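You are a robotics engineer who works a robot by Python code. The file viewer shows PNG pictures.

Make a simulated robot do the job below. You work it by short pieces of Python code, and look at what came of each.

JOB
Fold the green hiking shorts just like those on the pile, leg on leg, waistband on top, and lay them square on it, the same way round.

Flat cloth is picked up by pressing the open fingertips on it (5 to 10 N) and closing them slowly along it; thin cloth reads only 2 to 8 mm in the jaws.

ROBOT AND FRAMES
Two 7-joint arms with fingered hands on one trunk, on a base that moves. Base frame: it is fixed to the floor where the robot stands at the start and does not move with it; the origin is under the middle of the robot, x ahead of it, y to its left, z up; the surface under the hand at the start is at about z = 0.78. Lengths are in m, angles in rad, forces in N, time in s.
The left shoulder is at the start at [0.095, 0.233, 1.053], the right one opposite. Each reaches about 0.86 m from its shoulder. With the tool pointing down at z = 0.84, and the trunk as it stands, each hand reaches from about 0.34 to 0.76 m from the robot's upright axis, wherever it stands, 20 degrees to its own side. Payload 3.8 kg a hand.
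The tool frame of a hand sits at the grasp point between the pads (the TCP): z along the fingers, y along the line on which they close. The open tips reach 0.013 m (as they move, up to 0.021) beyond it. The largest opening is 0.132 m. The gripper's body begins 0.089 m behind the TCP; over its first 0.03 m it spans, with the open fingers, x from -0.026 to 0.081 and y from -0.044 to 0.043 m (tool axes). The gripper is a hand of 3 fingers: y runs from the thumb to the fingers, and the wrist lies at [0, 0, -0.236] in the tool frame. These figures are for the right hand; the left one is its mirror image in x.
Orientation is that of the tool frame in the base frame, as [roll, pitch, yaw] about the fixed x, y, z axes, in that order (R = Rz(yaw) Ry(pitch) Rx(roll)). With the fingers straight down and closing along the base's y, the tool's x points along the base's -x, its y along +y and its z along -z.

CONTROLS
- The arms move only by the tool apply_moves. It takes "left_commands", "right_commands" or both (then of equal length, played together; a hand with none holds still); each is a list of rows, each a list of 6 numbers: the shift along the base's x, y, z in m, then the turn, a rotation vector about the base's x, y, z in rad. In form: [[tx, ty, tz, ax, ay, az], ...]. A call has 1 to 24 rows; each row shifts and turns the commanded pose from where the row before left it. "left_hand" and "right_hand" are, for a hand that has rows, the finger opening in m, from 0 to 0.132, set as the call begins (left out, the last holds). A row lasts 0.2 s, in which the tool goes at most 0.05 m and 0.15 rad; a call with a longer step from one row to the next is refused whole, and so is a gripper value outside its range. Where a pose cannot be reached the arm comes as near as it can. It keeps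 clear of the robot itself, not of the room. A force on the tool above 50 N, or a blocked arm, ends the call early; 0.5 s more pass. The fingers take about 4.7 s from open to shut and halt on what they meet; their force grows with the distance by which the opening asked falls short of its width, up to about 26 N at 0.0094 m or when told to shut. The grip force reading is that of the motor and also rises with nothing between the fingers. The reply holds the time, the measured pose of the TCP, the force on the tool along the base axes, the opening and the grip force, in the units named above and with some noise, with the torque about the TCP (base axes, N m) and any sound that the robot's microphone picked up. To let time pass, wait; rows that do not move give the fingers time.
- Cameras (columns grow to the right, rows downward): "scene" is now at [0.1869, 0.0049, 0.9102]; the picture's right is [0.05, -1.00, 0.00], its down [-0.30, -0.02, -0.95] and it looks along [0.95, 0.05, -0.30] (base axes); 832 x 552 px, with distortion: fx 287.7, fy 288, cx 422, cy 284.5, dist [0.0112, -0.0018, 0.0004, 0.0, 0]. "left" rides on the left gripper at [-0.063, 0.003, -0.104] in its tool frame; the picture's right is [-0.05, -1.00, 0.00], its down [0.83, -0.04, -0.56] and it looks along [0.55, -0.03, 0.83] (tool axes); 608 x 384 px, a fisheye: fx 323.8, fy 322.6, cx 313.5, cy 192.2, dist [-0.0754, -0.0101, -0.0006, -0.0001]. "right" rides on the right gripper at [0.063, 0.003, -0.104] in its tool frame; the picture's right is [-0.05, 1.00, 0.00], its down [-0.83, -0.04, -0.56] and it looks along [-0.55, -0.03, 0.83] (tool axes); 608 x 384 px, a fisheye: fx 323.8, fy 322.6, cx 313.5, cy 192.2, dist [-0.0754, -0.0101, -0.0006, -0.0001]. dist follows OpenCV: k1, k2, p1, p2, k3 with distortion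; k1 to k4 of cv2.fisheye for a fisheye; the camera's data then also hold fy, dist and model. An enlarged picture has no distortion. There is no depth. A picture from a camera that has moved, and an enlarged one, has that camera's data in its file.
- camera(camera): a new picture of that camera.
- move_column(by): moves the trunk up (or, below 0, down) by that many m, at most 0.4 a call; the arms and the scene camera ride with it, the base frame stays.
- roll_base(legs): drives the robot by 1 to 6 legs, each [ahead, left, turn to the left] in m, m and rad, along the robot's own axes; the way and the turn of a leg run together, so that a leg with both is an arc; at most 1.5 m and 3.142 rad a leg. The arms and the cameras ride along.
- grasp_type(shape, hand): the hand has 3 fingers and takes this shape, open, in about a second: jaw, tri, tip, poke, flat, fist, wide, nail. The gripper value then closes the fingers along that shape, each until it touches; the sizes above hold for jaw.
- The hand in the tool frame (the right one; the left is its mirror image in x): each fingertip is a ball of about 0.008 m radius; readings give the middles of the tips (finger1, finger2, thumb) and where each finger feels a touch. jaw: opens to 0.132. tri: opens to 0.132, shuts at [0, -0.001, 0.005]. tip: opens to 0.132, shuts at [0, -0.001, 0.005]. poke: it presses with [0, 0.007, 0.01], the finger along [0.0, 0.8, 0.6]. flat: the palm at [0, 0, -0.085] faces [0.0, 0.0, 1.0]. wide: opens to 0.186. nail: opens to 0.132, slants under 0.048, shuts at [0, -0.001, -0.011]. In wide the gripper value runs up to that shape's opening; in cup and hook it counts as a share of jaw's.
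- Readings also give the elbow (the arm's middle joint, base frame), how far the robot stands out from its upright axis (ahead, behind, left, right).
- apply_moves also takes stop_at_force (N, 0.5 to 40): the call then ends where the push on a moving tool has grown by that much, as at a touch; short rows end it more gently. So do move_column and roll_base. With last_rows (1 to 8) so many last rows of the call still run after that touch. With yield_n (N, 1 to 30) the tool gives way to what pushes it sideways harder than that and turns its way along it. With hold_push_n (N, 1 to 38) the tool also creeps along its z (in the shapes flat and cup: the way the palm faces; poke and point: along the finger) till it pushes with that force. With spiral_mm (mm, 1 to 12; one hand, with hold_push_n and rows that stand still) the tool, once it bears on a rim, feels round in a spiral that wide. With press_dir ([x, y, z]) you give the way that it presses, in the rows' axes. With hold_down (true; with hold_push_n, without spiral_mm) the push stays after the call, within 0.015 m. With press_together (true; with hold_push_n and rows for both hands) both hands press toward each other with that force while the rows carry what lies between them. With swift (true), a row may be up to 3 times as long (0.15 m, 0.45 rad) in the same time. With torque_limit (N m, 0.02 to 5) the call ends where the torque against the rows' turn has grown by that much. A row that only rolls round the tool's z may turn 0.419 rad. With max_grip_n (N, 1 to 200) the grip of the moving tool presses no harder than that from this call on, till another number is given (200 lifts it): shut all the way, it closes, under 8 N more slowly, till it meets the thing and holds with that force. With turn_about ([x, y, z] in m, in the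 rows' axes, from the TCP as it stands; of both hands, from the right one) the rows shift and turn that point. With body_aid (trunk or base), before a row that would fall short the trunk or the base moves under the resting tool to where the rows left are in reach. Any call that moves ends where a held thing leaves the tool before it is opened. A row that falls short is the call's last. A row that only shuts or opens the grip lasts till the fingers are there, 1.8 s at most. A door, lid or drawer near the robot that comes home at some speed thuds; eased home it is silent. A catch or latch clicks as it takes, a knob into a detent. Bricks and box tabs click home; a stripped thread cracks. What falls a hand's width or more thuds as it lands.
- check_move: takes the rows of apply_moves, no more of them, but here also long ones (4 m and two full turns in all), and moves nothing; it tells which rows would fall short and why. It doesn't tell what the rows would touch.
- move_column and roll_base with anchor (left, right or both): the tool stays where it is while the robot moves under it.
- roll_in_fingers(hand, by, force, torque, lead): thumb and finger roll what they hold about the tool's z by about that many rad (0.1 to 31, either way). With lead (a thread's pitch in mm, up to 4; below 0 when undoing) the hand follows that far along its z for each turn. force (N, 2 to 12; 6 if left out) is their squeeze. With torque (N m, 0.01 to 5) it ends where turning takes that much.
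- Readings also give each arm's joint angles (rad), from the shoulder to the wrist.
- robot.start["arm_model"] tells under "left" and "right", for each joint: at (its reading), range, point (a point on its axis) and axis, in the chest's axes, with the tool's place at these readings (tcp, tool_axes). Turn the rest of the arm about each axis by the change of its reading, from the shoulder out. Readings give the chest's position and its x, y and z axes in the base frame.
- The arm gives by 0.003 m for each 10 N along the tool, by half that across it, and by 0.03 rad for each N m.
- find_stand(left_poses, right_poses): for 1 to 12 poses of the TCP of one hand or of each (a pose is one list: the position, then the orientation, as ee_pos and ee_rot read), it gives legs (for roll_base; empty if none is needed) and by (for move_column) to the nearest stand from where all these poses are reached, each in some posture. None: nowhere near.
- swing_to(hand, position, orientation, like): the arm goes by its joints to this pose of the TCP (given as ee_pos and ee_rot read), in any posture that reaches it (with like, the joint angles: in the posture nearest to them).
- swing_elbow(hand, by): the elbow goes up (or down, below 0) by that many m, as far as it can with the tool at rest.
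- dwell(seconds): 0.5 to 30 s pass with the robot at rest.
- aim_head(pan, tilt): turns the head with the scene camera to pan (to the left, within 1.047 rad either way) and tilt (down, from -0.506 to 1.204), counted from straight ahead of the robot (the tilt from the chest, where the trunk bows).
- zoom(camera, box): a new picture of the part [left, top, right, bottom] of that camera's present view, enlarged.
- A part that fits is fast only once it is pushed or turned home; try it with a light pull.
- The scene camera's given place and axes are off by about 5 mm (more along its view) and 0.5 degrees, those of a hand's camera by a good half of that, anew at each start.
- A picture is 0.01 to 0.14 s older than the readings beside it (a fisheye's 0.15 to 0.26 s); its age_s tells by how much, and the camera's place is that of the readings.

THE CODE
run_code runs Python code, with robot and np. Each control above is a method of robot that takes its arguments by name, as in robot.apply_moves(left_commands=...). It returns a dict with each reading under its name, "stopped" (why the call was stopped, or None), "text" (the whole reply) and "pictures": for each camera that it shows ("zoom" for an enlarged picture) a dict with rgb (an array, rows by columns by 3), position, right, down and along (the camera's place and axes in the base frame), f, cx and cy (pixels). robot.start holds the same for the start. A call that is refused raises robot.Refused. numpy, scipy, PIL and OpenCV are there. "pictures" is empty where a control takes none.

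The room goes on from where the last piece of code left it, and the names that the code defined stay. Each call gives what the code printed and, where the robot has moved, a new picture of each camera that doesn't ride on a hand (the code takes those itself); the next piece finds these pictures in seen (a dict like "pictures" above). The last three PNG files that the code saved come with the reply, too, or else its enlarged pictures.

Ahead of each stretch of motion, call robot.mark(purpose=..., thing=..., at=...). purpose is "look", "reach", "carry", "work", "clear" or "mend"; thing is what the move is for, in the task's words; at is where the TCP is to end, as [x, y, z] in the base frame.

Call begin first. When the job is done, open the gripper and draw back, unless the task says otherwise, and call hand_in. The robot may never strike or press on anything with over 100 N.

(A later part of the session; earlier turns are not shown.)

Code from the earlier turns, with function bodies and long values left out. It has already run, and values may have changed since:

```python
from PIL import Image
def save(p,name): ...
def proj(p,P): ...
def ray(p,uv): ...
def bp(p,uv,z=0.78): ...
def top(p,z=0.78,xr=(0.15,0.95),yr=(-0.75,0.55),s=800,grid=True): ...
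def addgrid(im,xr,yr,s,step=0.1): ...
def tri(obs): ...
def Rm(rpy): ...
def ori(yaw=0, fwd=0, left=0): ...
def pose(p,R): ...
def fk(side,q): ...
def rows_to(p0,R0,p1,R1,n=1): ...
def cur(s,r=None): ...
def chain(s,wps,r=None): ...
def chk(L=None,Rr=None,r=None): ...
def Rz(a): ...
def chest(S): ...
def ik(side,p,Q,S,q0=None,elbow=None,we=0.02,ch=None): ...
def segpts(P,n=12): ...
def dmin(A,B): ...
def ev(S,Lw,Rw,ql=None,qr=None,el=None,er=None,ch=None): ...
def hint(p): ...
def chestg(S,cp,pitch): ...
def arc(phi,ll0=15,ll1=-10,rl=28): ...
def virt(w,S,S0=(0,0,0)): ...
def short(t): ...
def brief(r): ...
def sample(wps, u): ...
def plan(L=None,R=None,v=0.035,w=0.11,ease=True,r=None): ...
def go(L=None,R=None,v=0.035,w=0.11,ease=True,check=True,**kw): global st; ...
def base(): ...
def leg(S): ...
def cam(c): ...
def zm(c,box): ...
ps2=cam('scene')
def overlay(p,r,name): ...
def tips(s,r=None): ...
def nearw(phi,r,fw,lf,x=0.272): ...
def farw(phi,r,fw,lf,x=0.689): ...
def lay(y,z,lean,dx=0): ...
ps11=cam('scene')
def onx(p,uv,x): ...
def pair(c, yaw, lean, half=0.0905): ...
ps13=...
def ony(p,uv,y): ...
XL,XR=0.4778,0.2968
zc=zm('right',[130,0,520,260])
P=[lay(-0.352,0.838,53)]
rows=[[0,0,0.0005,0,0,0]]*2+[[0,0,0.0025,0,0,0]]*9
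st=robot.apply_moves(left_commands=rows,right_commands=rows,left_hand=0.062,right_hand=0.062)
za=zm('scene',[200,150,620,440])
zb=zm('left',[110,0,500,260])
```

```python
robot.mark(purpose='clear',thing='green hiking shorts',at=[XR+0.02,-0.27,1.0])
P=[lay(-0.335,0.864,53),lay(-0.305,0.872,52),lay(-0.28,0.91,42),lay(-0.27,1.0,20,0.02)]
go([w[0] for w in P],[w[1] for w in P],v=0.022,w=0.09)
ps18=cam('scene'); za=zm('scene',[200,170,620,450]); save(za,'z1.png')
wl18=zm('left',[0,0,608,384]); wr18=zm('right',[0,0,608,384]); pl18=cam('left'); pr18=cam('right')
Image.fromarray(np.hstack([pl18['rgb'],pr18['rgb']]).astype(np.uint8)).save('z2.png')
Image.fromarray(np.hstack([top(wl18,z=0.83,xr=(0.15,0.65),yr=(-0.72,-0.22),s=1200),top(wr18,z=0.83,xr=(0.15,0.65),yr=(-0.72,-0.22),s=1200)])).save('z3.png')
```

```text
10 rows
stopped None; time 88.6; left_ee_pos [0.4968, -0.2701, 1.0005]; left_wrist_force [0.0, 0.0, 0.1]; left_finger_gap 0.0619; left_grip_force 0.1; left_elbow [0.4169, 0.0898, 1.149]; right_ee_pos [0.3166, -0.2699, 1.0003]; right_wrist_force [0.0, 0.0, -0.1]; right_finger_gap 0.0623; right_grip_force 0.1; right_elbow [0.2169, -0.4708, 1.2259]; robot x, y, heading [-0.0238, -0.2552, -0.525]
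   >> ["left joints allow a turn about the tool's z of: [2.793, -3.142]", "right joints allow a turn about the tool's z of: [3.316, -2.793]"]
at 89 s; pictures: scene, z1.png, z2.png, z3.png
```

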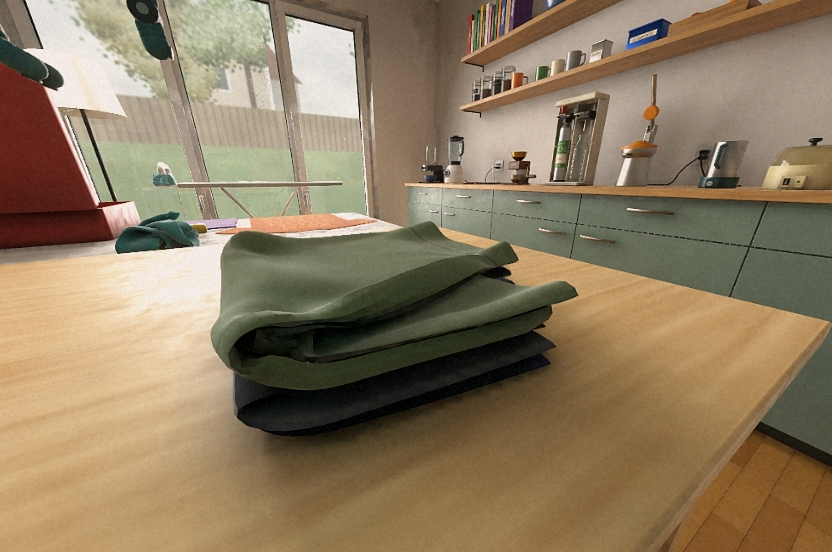

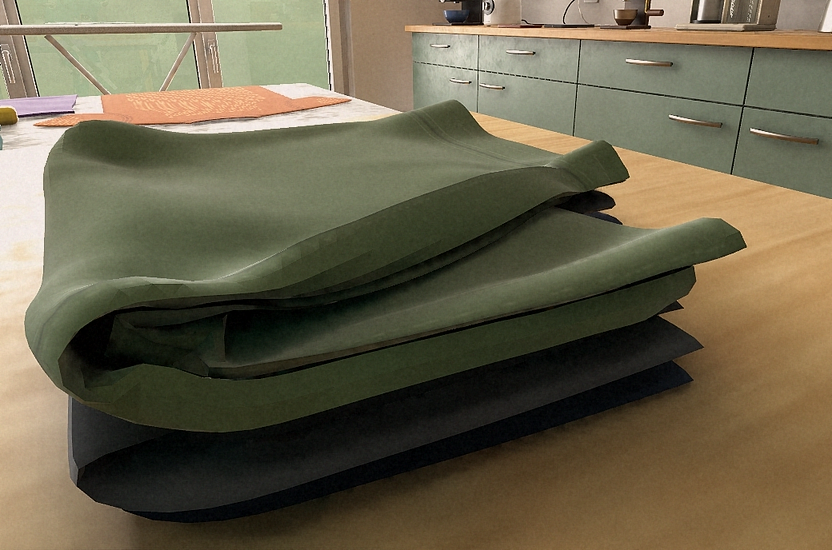

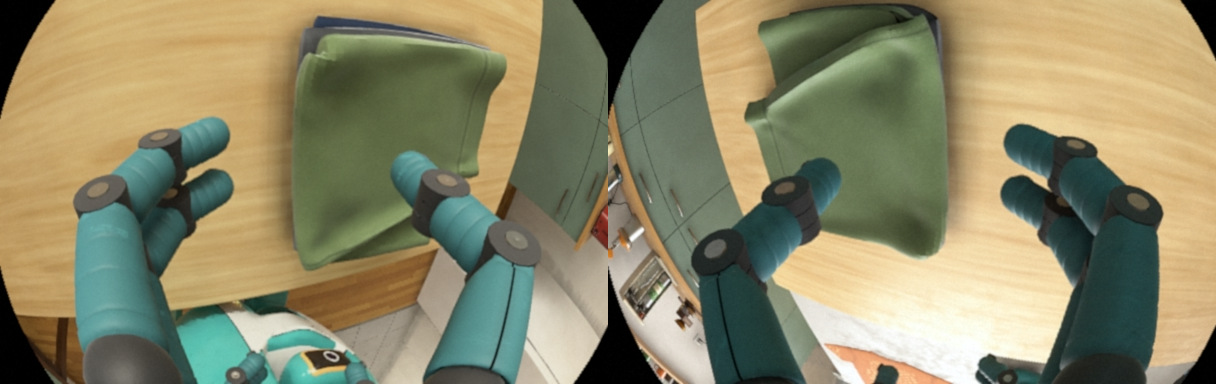

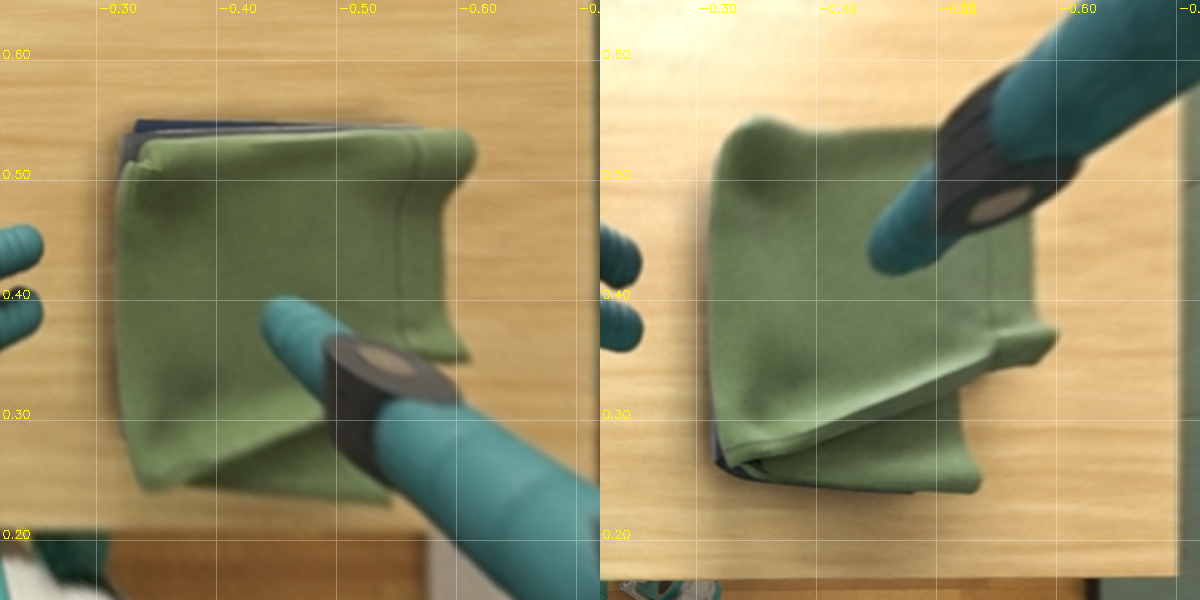

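```python
zb=zm('left',[280,0,520,120]); save(zb,'z1.png')
zc=zm('right',[130,0,360,140]); save(zc,'z2.png')
print('green waist far',tri([(za,(457,101)),(pl18,(503,58))]))
print('green waist near',tri([(za,(629,177)),(pr18,(752-608,103))]))
print('green hem',tri([(za,(746,245)),(pr18,(760-608,23))]))
print('fold corner top',tri([(za,(88,122)),(pr18,(925-608,256))]))
print('grey hem corner now',bp(za,[(703,347)],0.803),'before',bp(ps13,[(561,346)],0.803))
print('stand gusset tips before/after',bp(ps2,[(187,310),(342,258)],0.78),bp(ps11,[(103,274),(261,243)],0.78))
```

```text
green waist far (array([ 0.537 , -0.5958,  0.8412]), [0.0038, 0.0038])
green waist near (array([ 0.3484, -0.5881,  0.8235]), [0.004, 0.004])
green hem (array([ 0.2402, -0.5263,  0.8357]), [0.0009, 0.0009])
fold corner top (array([ 0.5278, -0.3367,  0.8485]), [0.0044, 0.0044])
grey hem corner now [[ 0.2383 -0.511   0.803 ]] before [[ 0.2368 -0.5138  0.803 ]]
stand gusset tips before/after [[0.2793 0.4094 0.78  ]
 [0.5135 0.4165 0.78  ]] [[0.2831 0.4128 0.78  ]
 [0.5223 0.4164 0.78  ]]
at 89 s; pictures: z1.png, z2.png
```

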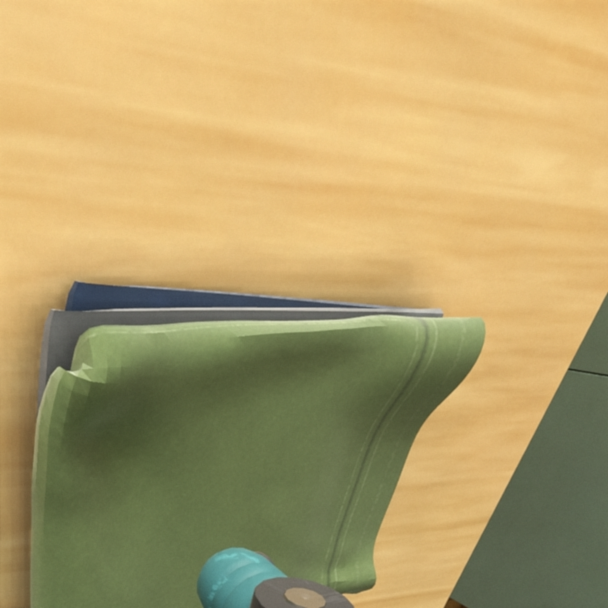

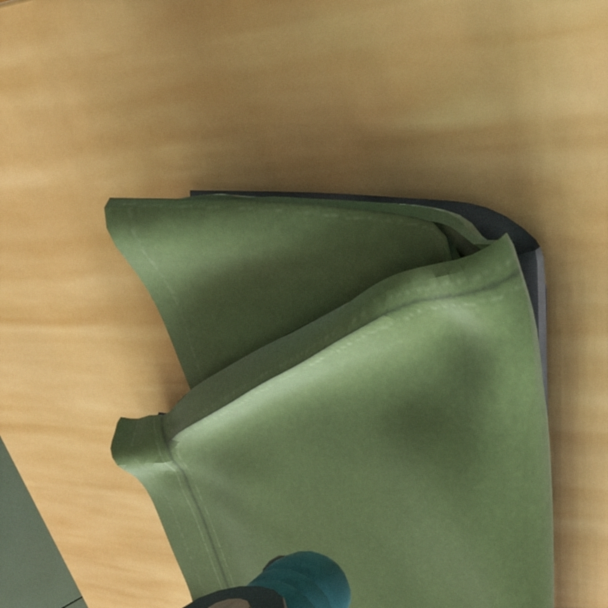

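Request:
hand_in()

```text
Handed in.
```

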